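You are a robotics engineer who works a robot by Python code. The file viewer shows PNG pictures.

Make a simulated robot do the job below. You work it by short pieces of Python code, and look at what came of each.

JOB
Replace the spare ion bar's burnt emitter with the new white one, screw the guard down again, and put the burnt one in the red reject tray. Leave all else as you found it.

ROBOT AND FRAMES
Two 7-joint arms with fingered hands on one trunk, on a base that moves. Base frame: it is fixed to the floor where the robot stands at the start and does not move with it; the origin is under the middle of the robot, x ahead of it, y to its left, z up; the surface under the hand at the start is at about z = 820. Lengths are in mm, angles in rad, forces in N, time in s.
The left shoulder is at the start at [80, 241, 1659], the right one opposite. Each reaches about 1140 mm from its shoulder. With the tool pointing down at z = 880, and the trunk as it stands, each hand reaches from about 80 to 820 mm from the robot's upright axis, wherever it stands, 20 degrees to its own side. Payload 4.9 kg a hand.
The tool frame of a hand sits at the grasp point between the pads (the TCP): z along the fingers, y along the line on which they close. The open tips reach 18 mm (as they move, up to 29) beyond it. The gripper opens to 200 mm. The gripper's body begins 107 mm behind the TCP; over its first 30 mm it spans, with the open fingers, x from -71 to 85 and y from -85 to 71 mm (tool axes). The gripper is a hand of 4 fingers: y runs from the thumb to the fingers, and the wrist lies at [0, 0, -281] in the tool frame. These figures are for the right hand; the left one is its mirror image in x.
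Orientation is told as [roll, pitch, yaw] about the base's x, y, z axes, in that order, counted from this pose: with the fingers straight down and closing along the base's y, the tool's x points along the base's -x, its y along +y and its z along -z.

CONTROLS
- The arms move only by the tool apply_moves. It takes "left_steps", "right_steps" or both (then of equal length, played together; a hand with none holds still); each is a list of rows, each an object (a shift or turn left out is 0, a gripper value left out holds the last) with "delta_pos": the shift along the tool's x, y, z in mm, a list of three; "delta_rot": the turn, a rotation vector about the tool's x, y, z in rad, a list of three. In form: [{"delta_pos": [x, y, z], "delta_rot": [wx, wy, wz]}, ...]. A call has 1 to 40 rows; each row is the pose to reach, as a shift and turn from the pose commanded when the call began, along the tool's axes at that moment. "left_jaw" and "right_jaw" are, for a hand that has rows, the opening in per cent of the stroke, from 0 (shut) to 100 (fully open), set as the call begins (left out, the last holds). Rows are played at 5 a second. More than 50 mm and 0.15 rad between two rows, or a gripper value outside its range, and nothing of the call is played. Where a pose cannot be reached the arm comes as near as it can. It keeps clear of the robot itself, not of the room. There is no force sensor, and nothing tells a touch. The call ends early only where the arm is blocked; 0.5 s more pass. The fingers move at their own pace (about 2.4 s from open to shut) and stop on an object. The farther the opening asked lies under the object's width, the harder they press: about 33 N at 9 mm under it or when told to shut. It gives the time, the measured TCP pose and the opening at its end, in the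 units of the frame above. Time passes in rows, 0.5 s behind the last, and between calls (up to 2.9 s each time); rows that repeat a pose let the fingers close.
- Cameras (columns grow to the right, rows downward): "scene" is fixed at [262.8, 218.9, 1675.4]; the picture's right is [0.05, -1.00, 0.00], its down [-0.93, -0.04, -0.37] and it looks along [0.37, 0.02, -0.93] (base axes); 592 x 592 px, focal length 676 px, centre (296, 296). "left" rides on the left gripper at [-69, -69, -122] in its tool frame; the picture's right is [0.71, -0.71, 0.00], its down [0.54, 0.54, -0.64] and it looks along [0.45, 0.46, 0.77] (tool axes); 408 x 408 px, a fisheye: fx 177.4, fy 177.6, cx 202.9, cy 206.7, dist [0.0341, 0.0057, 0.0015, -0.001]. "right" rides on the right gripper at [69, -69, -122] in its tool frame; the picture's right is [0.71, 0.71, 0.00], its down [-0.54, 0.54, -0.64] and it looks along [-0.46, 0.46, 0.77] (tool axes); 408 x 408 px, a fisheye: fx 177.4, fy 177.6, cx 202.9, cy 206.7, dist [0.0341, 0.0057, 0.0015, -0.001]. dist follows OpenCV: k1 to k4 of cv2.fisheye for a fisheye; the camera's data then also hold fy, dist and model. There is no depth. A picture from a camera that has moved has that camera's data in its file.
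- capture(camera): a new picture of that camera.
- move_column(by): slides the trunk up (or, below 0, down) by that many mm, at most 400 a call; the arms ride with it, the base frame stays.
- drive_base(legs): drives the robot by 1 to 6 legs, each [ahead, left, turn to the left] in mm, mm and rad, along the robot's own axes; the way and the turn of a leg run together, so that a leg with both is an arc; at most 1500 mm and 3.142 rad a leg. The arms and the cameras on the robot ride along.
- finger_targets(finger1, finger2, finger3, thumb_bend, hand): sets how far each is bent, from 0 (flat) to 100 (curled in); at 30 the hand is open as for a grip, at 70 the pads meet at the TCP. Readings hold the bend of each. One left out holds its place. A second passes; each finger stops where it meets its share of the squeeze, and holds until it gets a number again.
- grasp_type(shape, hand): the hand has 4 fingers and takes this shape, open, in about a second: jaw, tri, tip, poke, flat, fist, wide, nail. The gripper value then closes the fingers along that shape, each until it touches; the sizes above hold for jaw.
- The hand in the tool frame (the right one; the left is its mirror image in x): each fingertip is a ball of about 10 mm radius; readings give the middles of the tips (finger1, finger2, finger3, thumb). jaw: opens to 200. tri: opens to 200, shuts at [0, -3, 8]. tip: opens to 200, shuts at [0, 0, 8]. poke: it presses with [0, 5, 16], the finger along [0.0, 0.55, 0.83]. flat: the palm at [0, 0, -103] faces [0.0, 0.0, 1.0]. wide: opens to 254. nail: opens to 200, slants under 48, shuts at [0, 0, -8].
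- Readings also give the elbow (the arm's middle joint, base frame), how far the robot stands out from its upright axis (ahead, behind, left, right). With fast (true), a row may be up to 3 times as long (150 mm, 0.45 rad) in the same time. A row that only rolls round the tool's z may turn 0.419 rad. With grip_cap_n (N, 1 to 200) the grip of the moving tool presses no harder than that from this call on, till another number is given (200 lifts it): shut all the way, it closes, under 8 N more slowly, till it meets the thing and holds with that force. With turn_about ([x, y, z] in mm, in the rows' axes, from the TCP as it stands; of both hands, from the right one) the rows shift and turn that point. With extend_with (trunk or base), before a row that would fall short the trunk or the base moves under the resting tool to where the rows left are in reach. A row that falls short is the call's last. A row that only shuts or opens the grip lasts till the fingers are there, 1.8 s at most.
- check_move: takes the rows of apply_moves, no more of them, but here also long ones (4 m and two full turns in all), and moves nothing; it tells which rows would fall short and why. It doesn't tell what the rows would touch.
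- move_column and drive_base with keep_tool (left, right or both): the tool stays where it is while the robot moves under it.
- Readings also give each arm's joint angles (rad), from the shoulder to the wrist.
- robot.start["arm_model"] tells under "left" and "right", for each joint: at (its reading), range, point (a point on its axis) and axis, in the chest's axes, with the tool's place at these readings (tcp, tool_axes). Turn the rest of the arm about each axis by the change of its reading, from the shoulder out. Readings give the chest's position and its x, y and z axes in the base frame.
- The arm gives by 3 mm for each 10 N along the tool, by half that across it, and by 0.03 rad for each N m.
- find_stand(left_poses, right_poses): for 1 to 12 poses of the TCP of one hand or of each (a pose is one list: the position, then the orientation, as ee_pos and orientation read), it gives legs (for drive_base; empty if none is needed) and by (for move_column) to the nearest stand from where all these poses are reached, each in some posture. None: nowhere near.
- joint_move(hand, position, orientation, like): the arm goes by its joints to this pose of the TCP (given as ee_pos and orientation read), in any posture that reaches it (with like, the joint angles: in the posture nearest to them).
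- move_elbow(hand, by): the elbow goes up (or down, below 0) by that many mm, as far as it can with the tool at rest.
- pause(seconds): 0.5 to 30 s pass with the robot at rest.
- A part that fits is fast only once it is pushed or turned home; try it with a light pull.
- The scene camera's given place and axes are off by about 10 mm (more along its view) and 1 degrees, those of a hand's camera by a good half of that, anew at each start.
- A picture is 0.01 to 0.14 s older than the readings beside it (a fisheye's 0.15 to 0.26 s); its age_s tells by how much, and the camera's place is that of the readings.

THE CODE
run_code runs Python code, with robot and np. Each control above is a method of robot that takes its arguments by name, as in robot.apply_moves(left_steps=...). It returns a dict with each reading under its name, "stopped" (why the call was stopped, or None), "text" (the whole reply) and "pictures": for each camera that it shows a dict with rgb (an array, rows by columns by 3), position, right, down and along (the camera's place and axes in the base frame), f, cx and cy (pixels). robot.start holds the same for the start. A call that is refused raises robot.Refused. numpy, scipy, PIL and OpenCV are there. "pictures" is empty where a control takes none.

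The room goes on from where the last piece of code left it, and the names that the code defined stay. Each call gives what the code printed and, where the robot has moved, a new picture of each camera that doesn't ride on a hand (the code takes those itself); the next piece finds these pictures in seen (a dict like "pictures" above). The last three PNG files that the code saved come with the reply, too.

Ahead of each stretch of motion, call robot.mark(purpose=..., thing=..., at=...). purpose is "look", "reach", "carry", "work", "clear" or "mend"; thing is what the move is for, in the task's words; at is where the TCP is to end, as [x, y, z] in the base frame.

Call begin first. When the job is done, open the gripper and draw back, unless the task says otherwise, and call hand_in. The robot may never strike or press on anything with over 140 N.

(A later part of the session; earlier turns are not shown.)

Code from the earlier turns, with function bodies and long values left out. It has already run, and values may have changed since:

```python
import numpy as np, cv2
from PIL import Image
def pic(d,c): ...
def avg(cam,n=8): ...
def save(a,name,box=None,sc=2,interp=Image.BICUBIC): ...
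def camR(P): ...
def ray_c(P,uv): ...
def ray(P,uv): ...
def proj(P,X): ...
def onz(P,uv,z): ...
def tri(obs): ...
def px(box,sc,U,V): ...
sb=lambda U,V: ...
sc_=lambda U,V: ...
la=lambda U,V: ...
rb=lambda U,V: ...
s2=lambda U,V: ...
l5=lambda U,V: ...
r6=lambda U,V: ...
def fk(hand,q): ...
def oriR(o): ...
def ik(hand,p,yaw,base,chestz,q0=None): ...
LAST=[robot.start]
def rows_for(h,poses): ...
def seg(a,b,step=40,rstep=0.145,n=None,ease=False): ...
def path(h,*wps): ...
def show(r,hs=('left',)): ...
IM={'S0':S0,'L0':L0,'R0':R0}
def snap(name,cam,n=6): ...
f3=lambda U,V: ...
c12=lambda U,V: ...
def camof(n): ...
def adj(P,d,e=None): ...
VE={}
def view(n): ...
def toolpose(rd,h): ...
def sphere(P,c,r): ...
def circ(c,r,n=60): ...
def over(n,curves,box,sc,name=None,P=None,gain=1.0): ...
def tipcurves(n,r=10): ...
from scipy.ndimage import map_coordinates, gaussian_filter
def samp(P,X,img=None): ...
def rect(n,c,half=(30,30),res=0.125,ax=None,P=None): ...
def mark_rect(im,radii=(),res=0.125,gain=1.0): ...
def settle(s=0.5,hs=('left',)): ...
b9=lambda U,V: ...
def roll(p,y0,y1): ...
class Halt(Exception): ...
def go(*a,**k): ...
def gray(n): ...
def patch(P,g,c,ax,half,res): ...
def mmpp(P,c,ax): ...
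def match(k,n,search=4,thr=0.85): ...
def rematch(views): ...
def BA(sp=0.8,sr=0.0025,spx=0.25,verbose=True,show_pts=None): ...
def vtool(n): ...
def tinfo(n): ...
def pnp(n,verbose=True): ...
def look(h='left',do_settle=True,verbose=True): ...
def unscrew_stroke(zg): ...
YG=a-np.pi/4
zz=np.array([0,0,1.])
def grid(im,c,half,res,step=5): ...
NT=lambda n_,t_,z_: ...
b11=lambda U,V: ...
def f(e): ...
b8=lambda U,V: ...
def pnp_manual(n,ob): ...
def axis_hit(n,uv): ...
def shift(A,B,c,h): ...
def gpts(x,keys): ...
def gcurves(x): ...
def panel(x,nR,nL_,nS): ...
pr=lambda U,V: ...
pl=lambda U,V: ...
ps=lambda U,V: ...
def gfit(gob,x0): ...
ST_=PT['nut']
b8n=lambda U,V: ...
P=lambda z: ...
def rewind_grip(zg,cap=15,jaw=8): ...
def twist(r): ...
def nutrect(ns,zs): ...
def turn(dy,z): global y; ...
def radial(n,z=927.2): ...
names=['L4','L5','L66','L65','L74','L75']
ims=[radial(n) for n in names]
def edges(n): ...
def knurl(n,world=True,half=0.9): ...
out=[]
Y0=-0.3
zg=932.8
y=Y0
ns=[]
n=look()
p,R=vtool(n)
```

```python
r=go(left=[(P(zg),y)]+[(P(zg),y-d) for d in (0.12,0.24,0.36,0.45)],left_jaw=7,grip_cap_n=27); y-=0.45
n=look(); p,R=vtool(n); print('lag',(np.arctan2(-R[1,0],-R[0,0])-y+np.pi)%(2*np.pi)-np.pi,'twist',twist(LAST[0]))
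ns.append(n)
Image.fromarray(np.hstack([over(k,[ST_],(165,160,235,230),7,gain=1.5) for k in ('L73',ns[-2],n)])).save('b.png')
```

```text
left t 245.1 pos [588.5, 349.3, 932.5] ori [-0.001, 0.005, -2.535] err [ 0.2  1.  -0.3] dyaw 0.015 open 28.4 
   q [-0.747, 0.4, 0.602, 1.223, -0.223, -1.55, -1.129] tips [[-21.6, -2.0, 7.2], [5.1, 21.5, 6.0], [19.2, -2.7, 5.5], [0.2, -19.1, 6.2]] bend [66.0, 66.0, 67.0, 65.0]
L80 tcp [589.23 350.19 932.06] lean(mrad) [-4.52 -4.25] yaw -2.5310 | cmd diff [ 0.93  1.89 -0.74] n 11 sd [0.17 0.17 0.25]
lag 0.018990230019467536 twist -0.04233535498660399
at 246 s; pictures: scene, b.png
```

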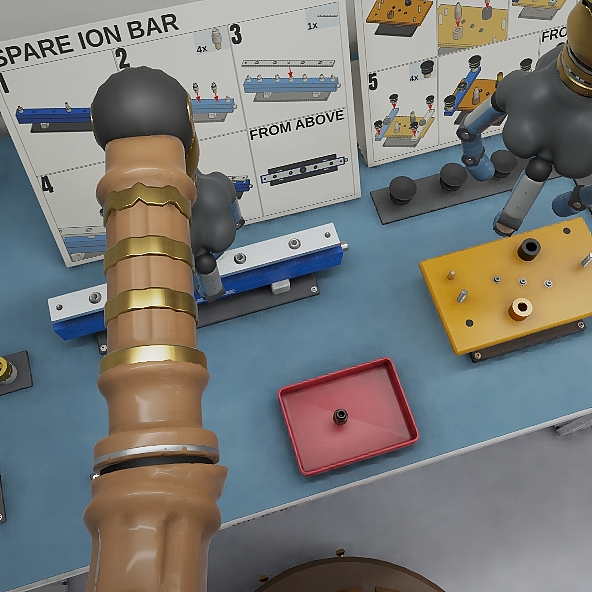

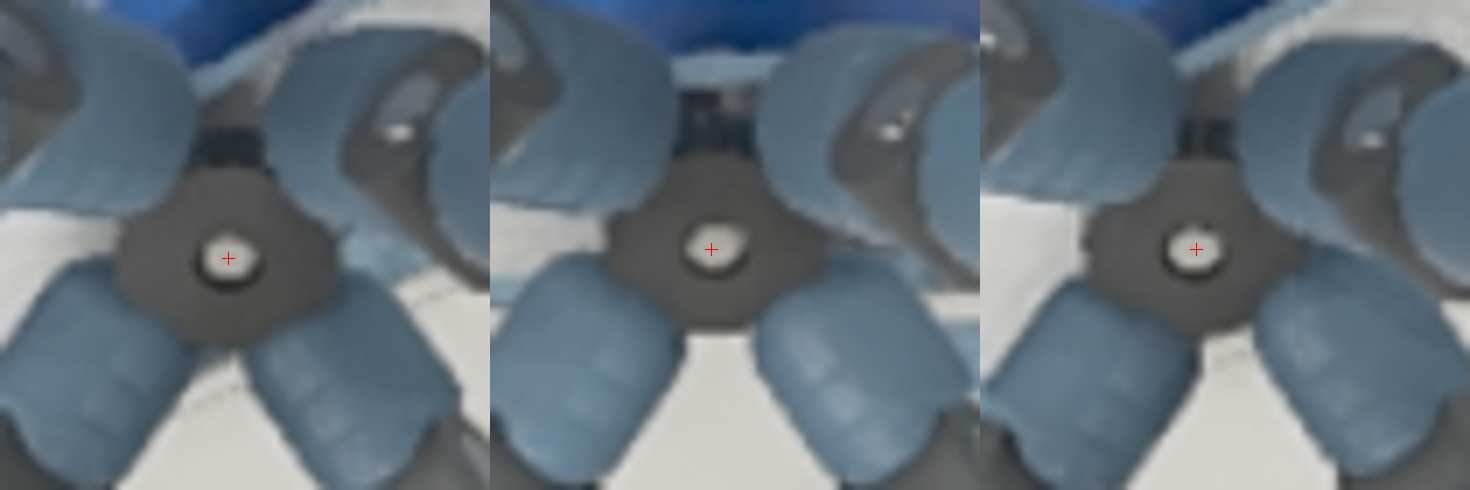

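```python
pend=np.array([460.,560,1050])
robot.mark(purpose='clear',thing='thumb nut of the guard',at=pend.tolist())
r=go(left=[(P(933),y),(P(936),y),(P(948),y),(P(975),y)],left_jaw=28,quiet=True)
nF0=look()
lp=path('left',(P(1005)+[-15,20,0],y+0.1),(pend,y+0.9,dict(step=40)))
r=go(left=lp,right=path('right',(NT(570,-250,1050),YG,dict(n=len(lp)))),left_jaw=100,right_jaw=100)
nF1=look(); SF=snap('SF','scene',8); show(LAST[0],('left','right'))
Image.fromarray(np.vstack([over(k,[],(40,215,350,345),5) for k in ('S0','SF')])).save('a.png')
Image.fromarray(np.hstack([over(k,[],(0,0,592,592),1.35) for k in ('S0','SF')])).save('b.png')
over(nF0,[],(60,60,340,300),5,'c.png',gain=1.2)
for c in ((49,297),(333,223),(58.5,306.3),(326.5,233.8),(194.3,264.5),(194.5,255),(194.5,277),(280,391),(418,440)): print(c,shift(IM['S0']['rgb'],IM['SF']['rgb'],c,4))
```

```text
L81 tcp [587.78 346.86 973.63] lean(mrad) [-0.68 -4.74] yaw -2.5478 | cmd diff [-0.52 -1.44 -1.37] n 18 sd [0.21 0.21 0.26]
left t 251.1 pos [460.2, 561.7, 1048.8] ori [0.002, 0.0, -1.649] err [ 0.2  1.7 -1.2] dyaw 0.001 open 199.4 
   q [-0.649, 0.258, 0.859, 1.74, -0.204, -1.899, -0.688] tips [[-110.3, 0.1, 7.9], [-0.4, 109.6, 7.4], [109.8, -0.4, 8.3], [0.0, -110.0, 8.0]] bend [30.0, 30.0, 30.0, 30.0]
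right t 251.1 pos [620.8, -46.1, 1053.0] ori [-0.006, 0.003, -0.453] err [0.21 1.49 3.  ] dyaw -0.004 open 199.0 
   q [0.169, 0.094, 0.065, 1.859, -0.01, -1.955, -1.005] tips [[110.1, -0.1, 7.9], [-0.1, 110.3, 7.8], [-109.5, -0.6, 7.8], [0.4, -110.1, 8.0]] bend [30.0, 30.0, 30.0, 29.0]
L82 tcp [ 459.12  561.66 1048.72] lean(mrad) [-2.22 -2.38] yaw -1.6477 | cmd diff [-0.88  1.66 -1.28] n 17 sd [0.37 0.31 0.32]
left t 251.6 pos [460.6, 561.9, 1049.0] ori [0.002, 0.0, -1.649] err [ 0.6  1.9 -1. ] dyaw 0.001 open 199.4 
   q [-0.649, 0.26, 0.859, 1.738, -0.206, -1.899, -0.689] tips [[-110.3, 0.1, 7.9], [-0.4, 109.6, 7.4], [109.8, -0.4, 8.3], [0.0, -110.0, 8.0]] bend [30.0, 30.0, 30.0, 30.0]
right t 251.6 pos [620.8, -46.0, 1053.0] ori [-0.006, 0.003, -0.453] err [0.21 1.59 3.  ] dyaw -0.004 open 199.0 
   q [0.169, 0.096, 0.065, 1.859, -0.01, -1.955, -1.005] tips [[110.1, -0.1, 7.9], [-0.1, 110.3, 7.8], [-109.5, -0.6, 7.8], [0.4, -110.1, 8.0]] bend [30.0, 30.0, 30.0, 29.0]
(49, 297) (array([0.2, 0.4]), 0.97)
(333, 223) (array([0.2, 0.3]), 0.97)
(58.5, 306.3) (array([0.1, 0.3]), 0.91)
(326.5, 233.8) (array([0.3, 0.2]), 0.91)
(194.3, 264.5) (array([0., 0.]), 1.0)
(194.5, 255) (array([-0.1,  0. ]), 1.0)
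(194.5, 277) (array([-0.2,  0. ]), 0.97)
(280, 391) (array([-0.1,  0. ]), 0.99)
(418, 440) (array([0., 0.]), 0.99)
at 252 s; pictures: scene, a.png, b.png, c.png
```

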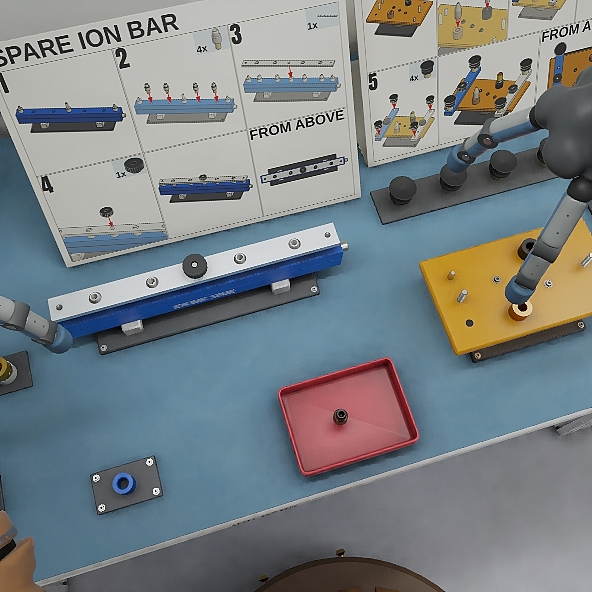

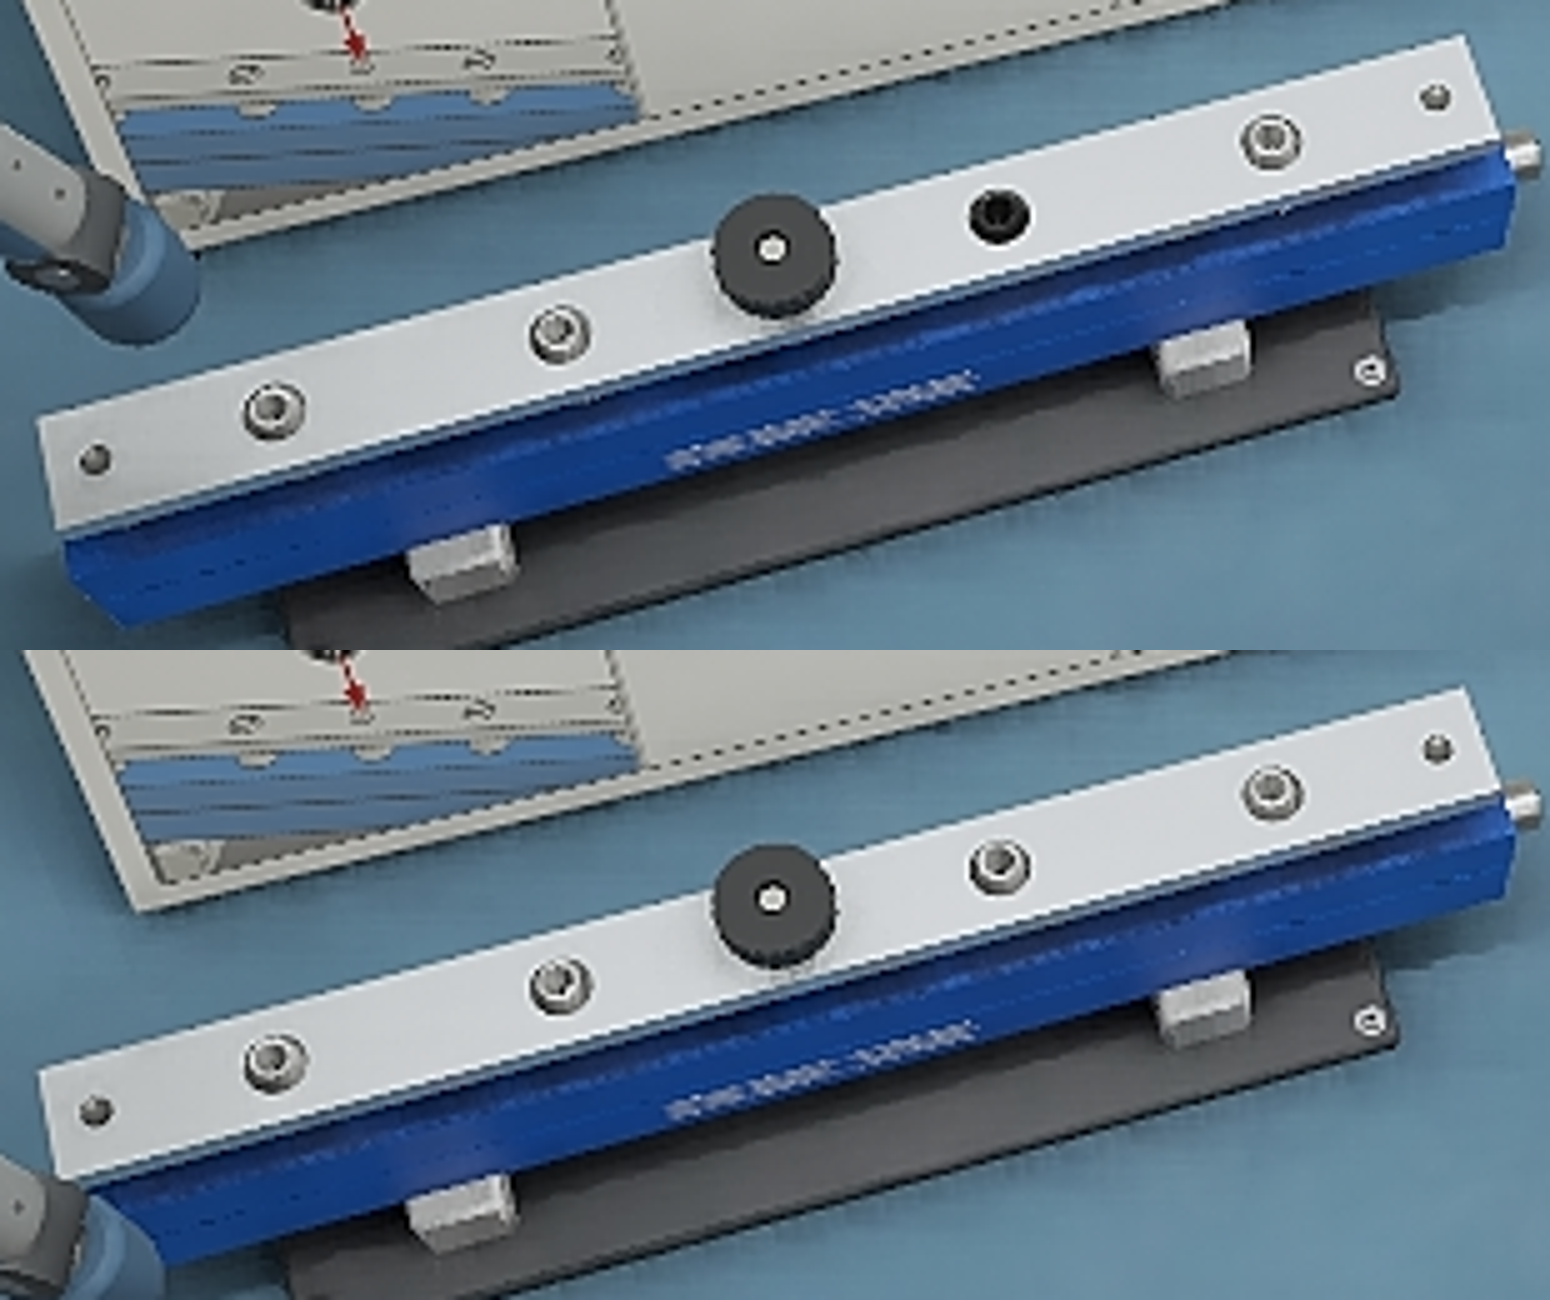

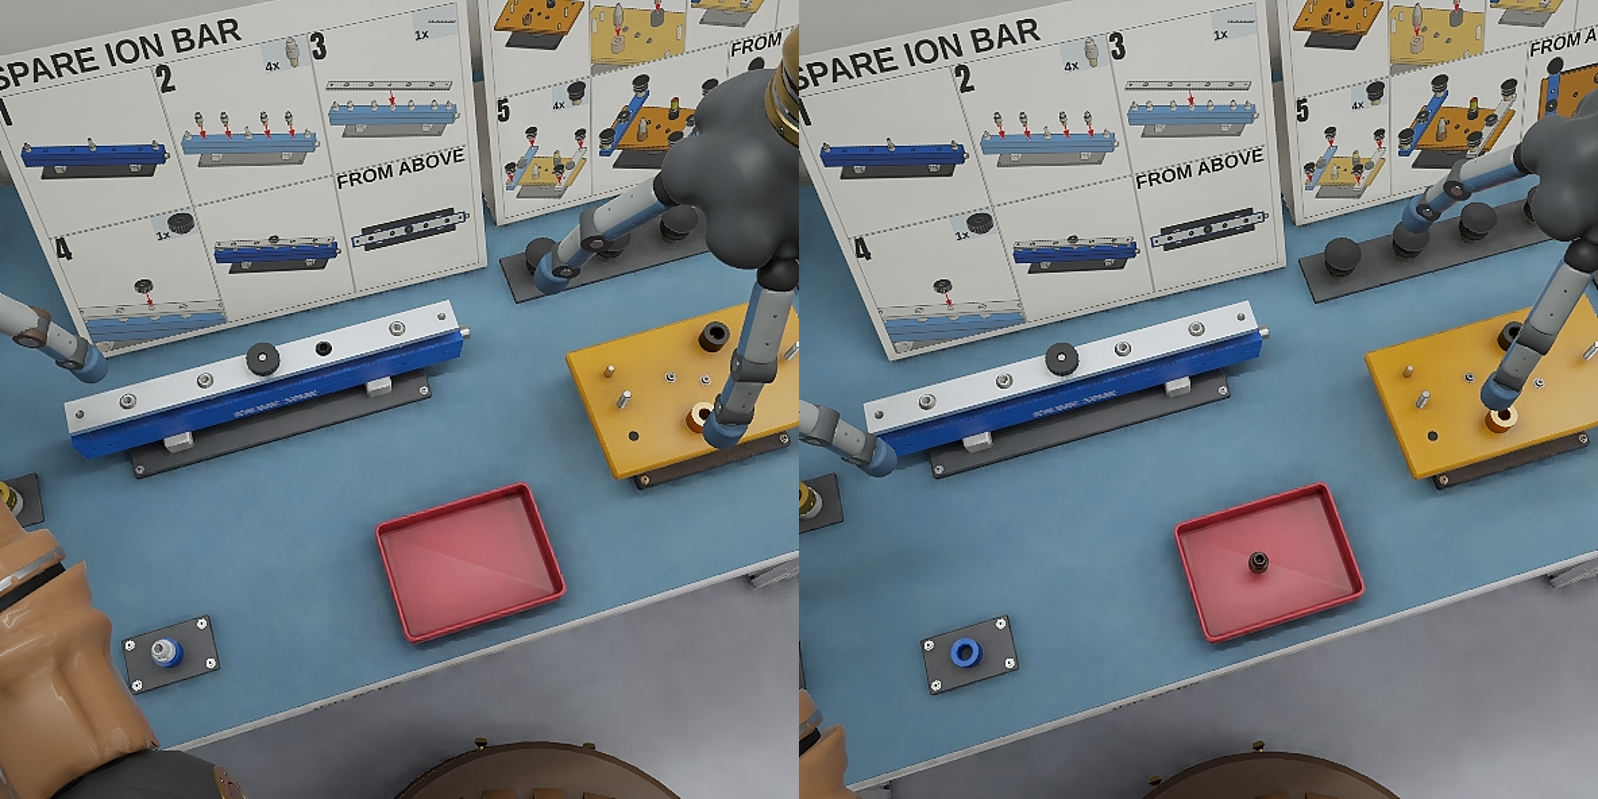

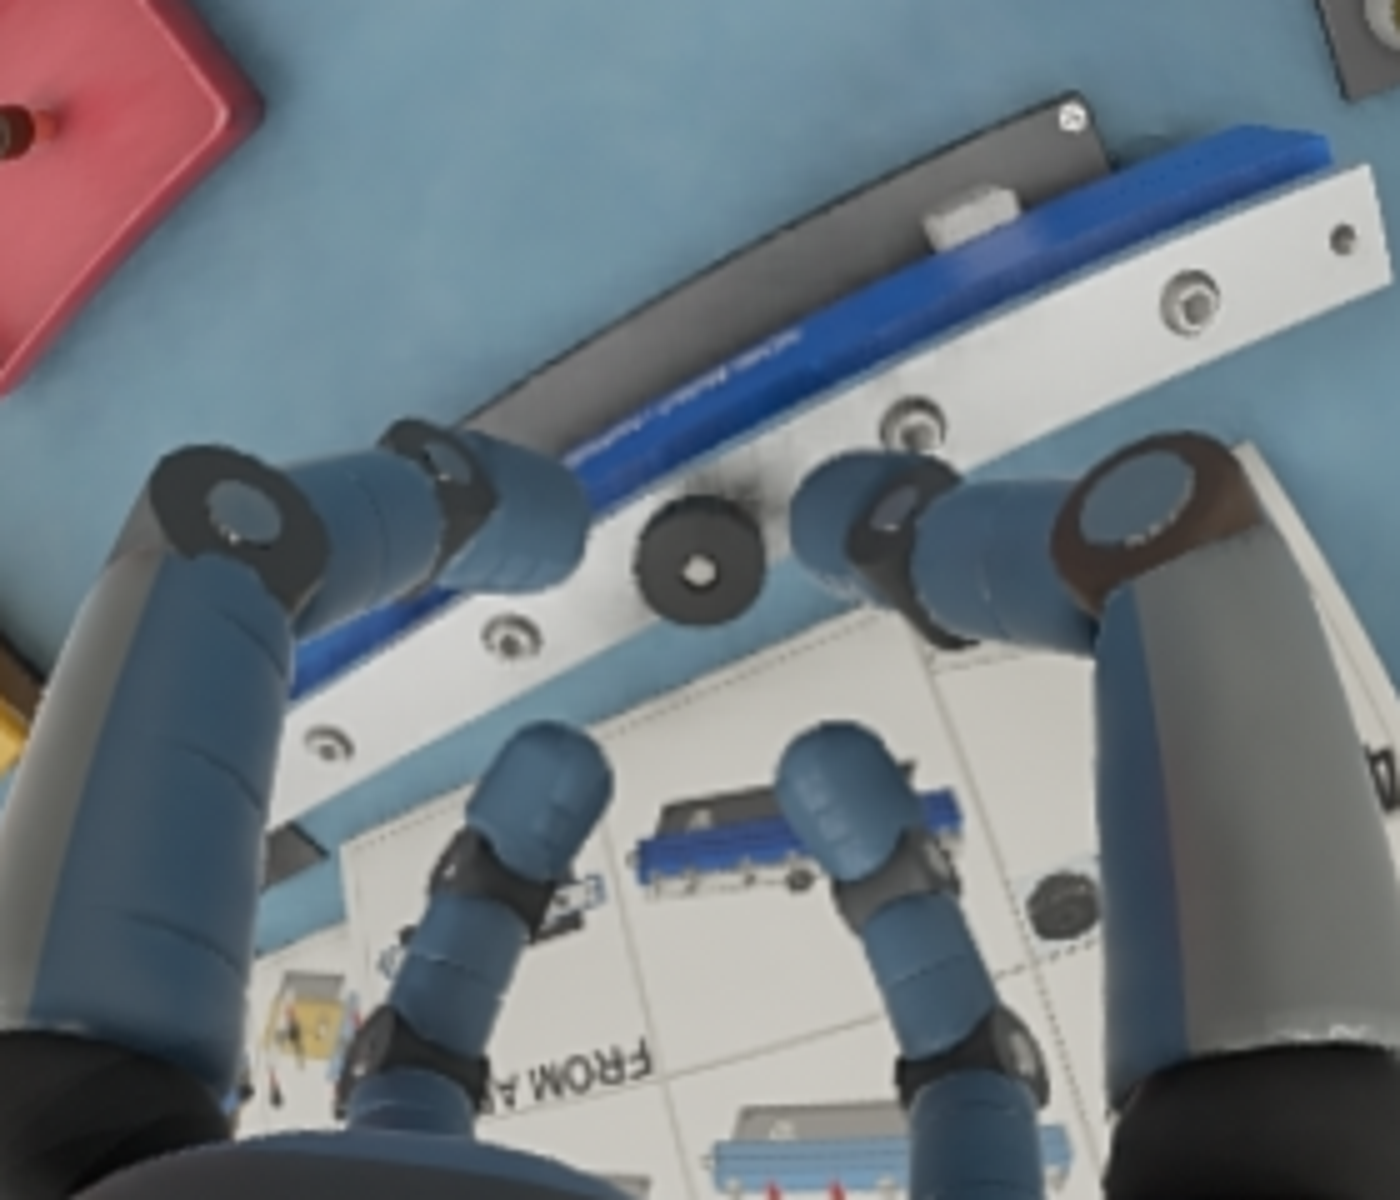

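Request:
hand_in()

```text
Handed in.
```

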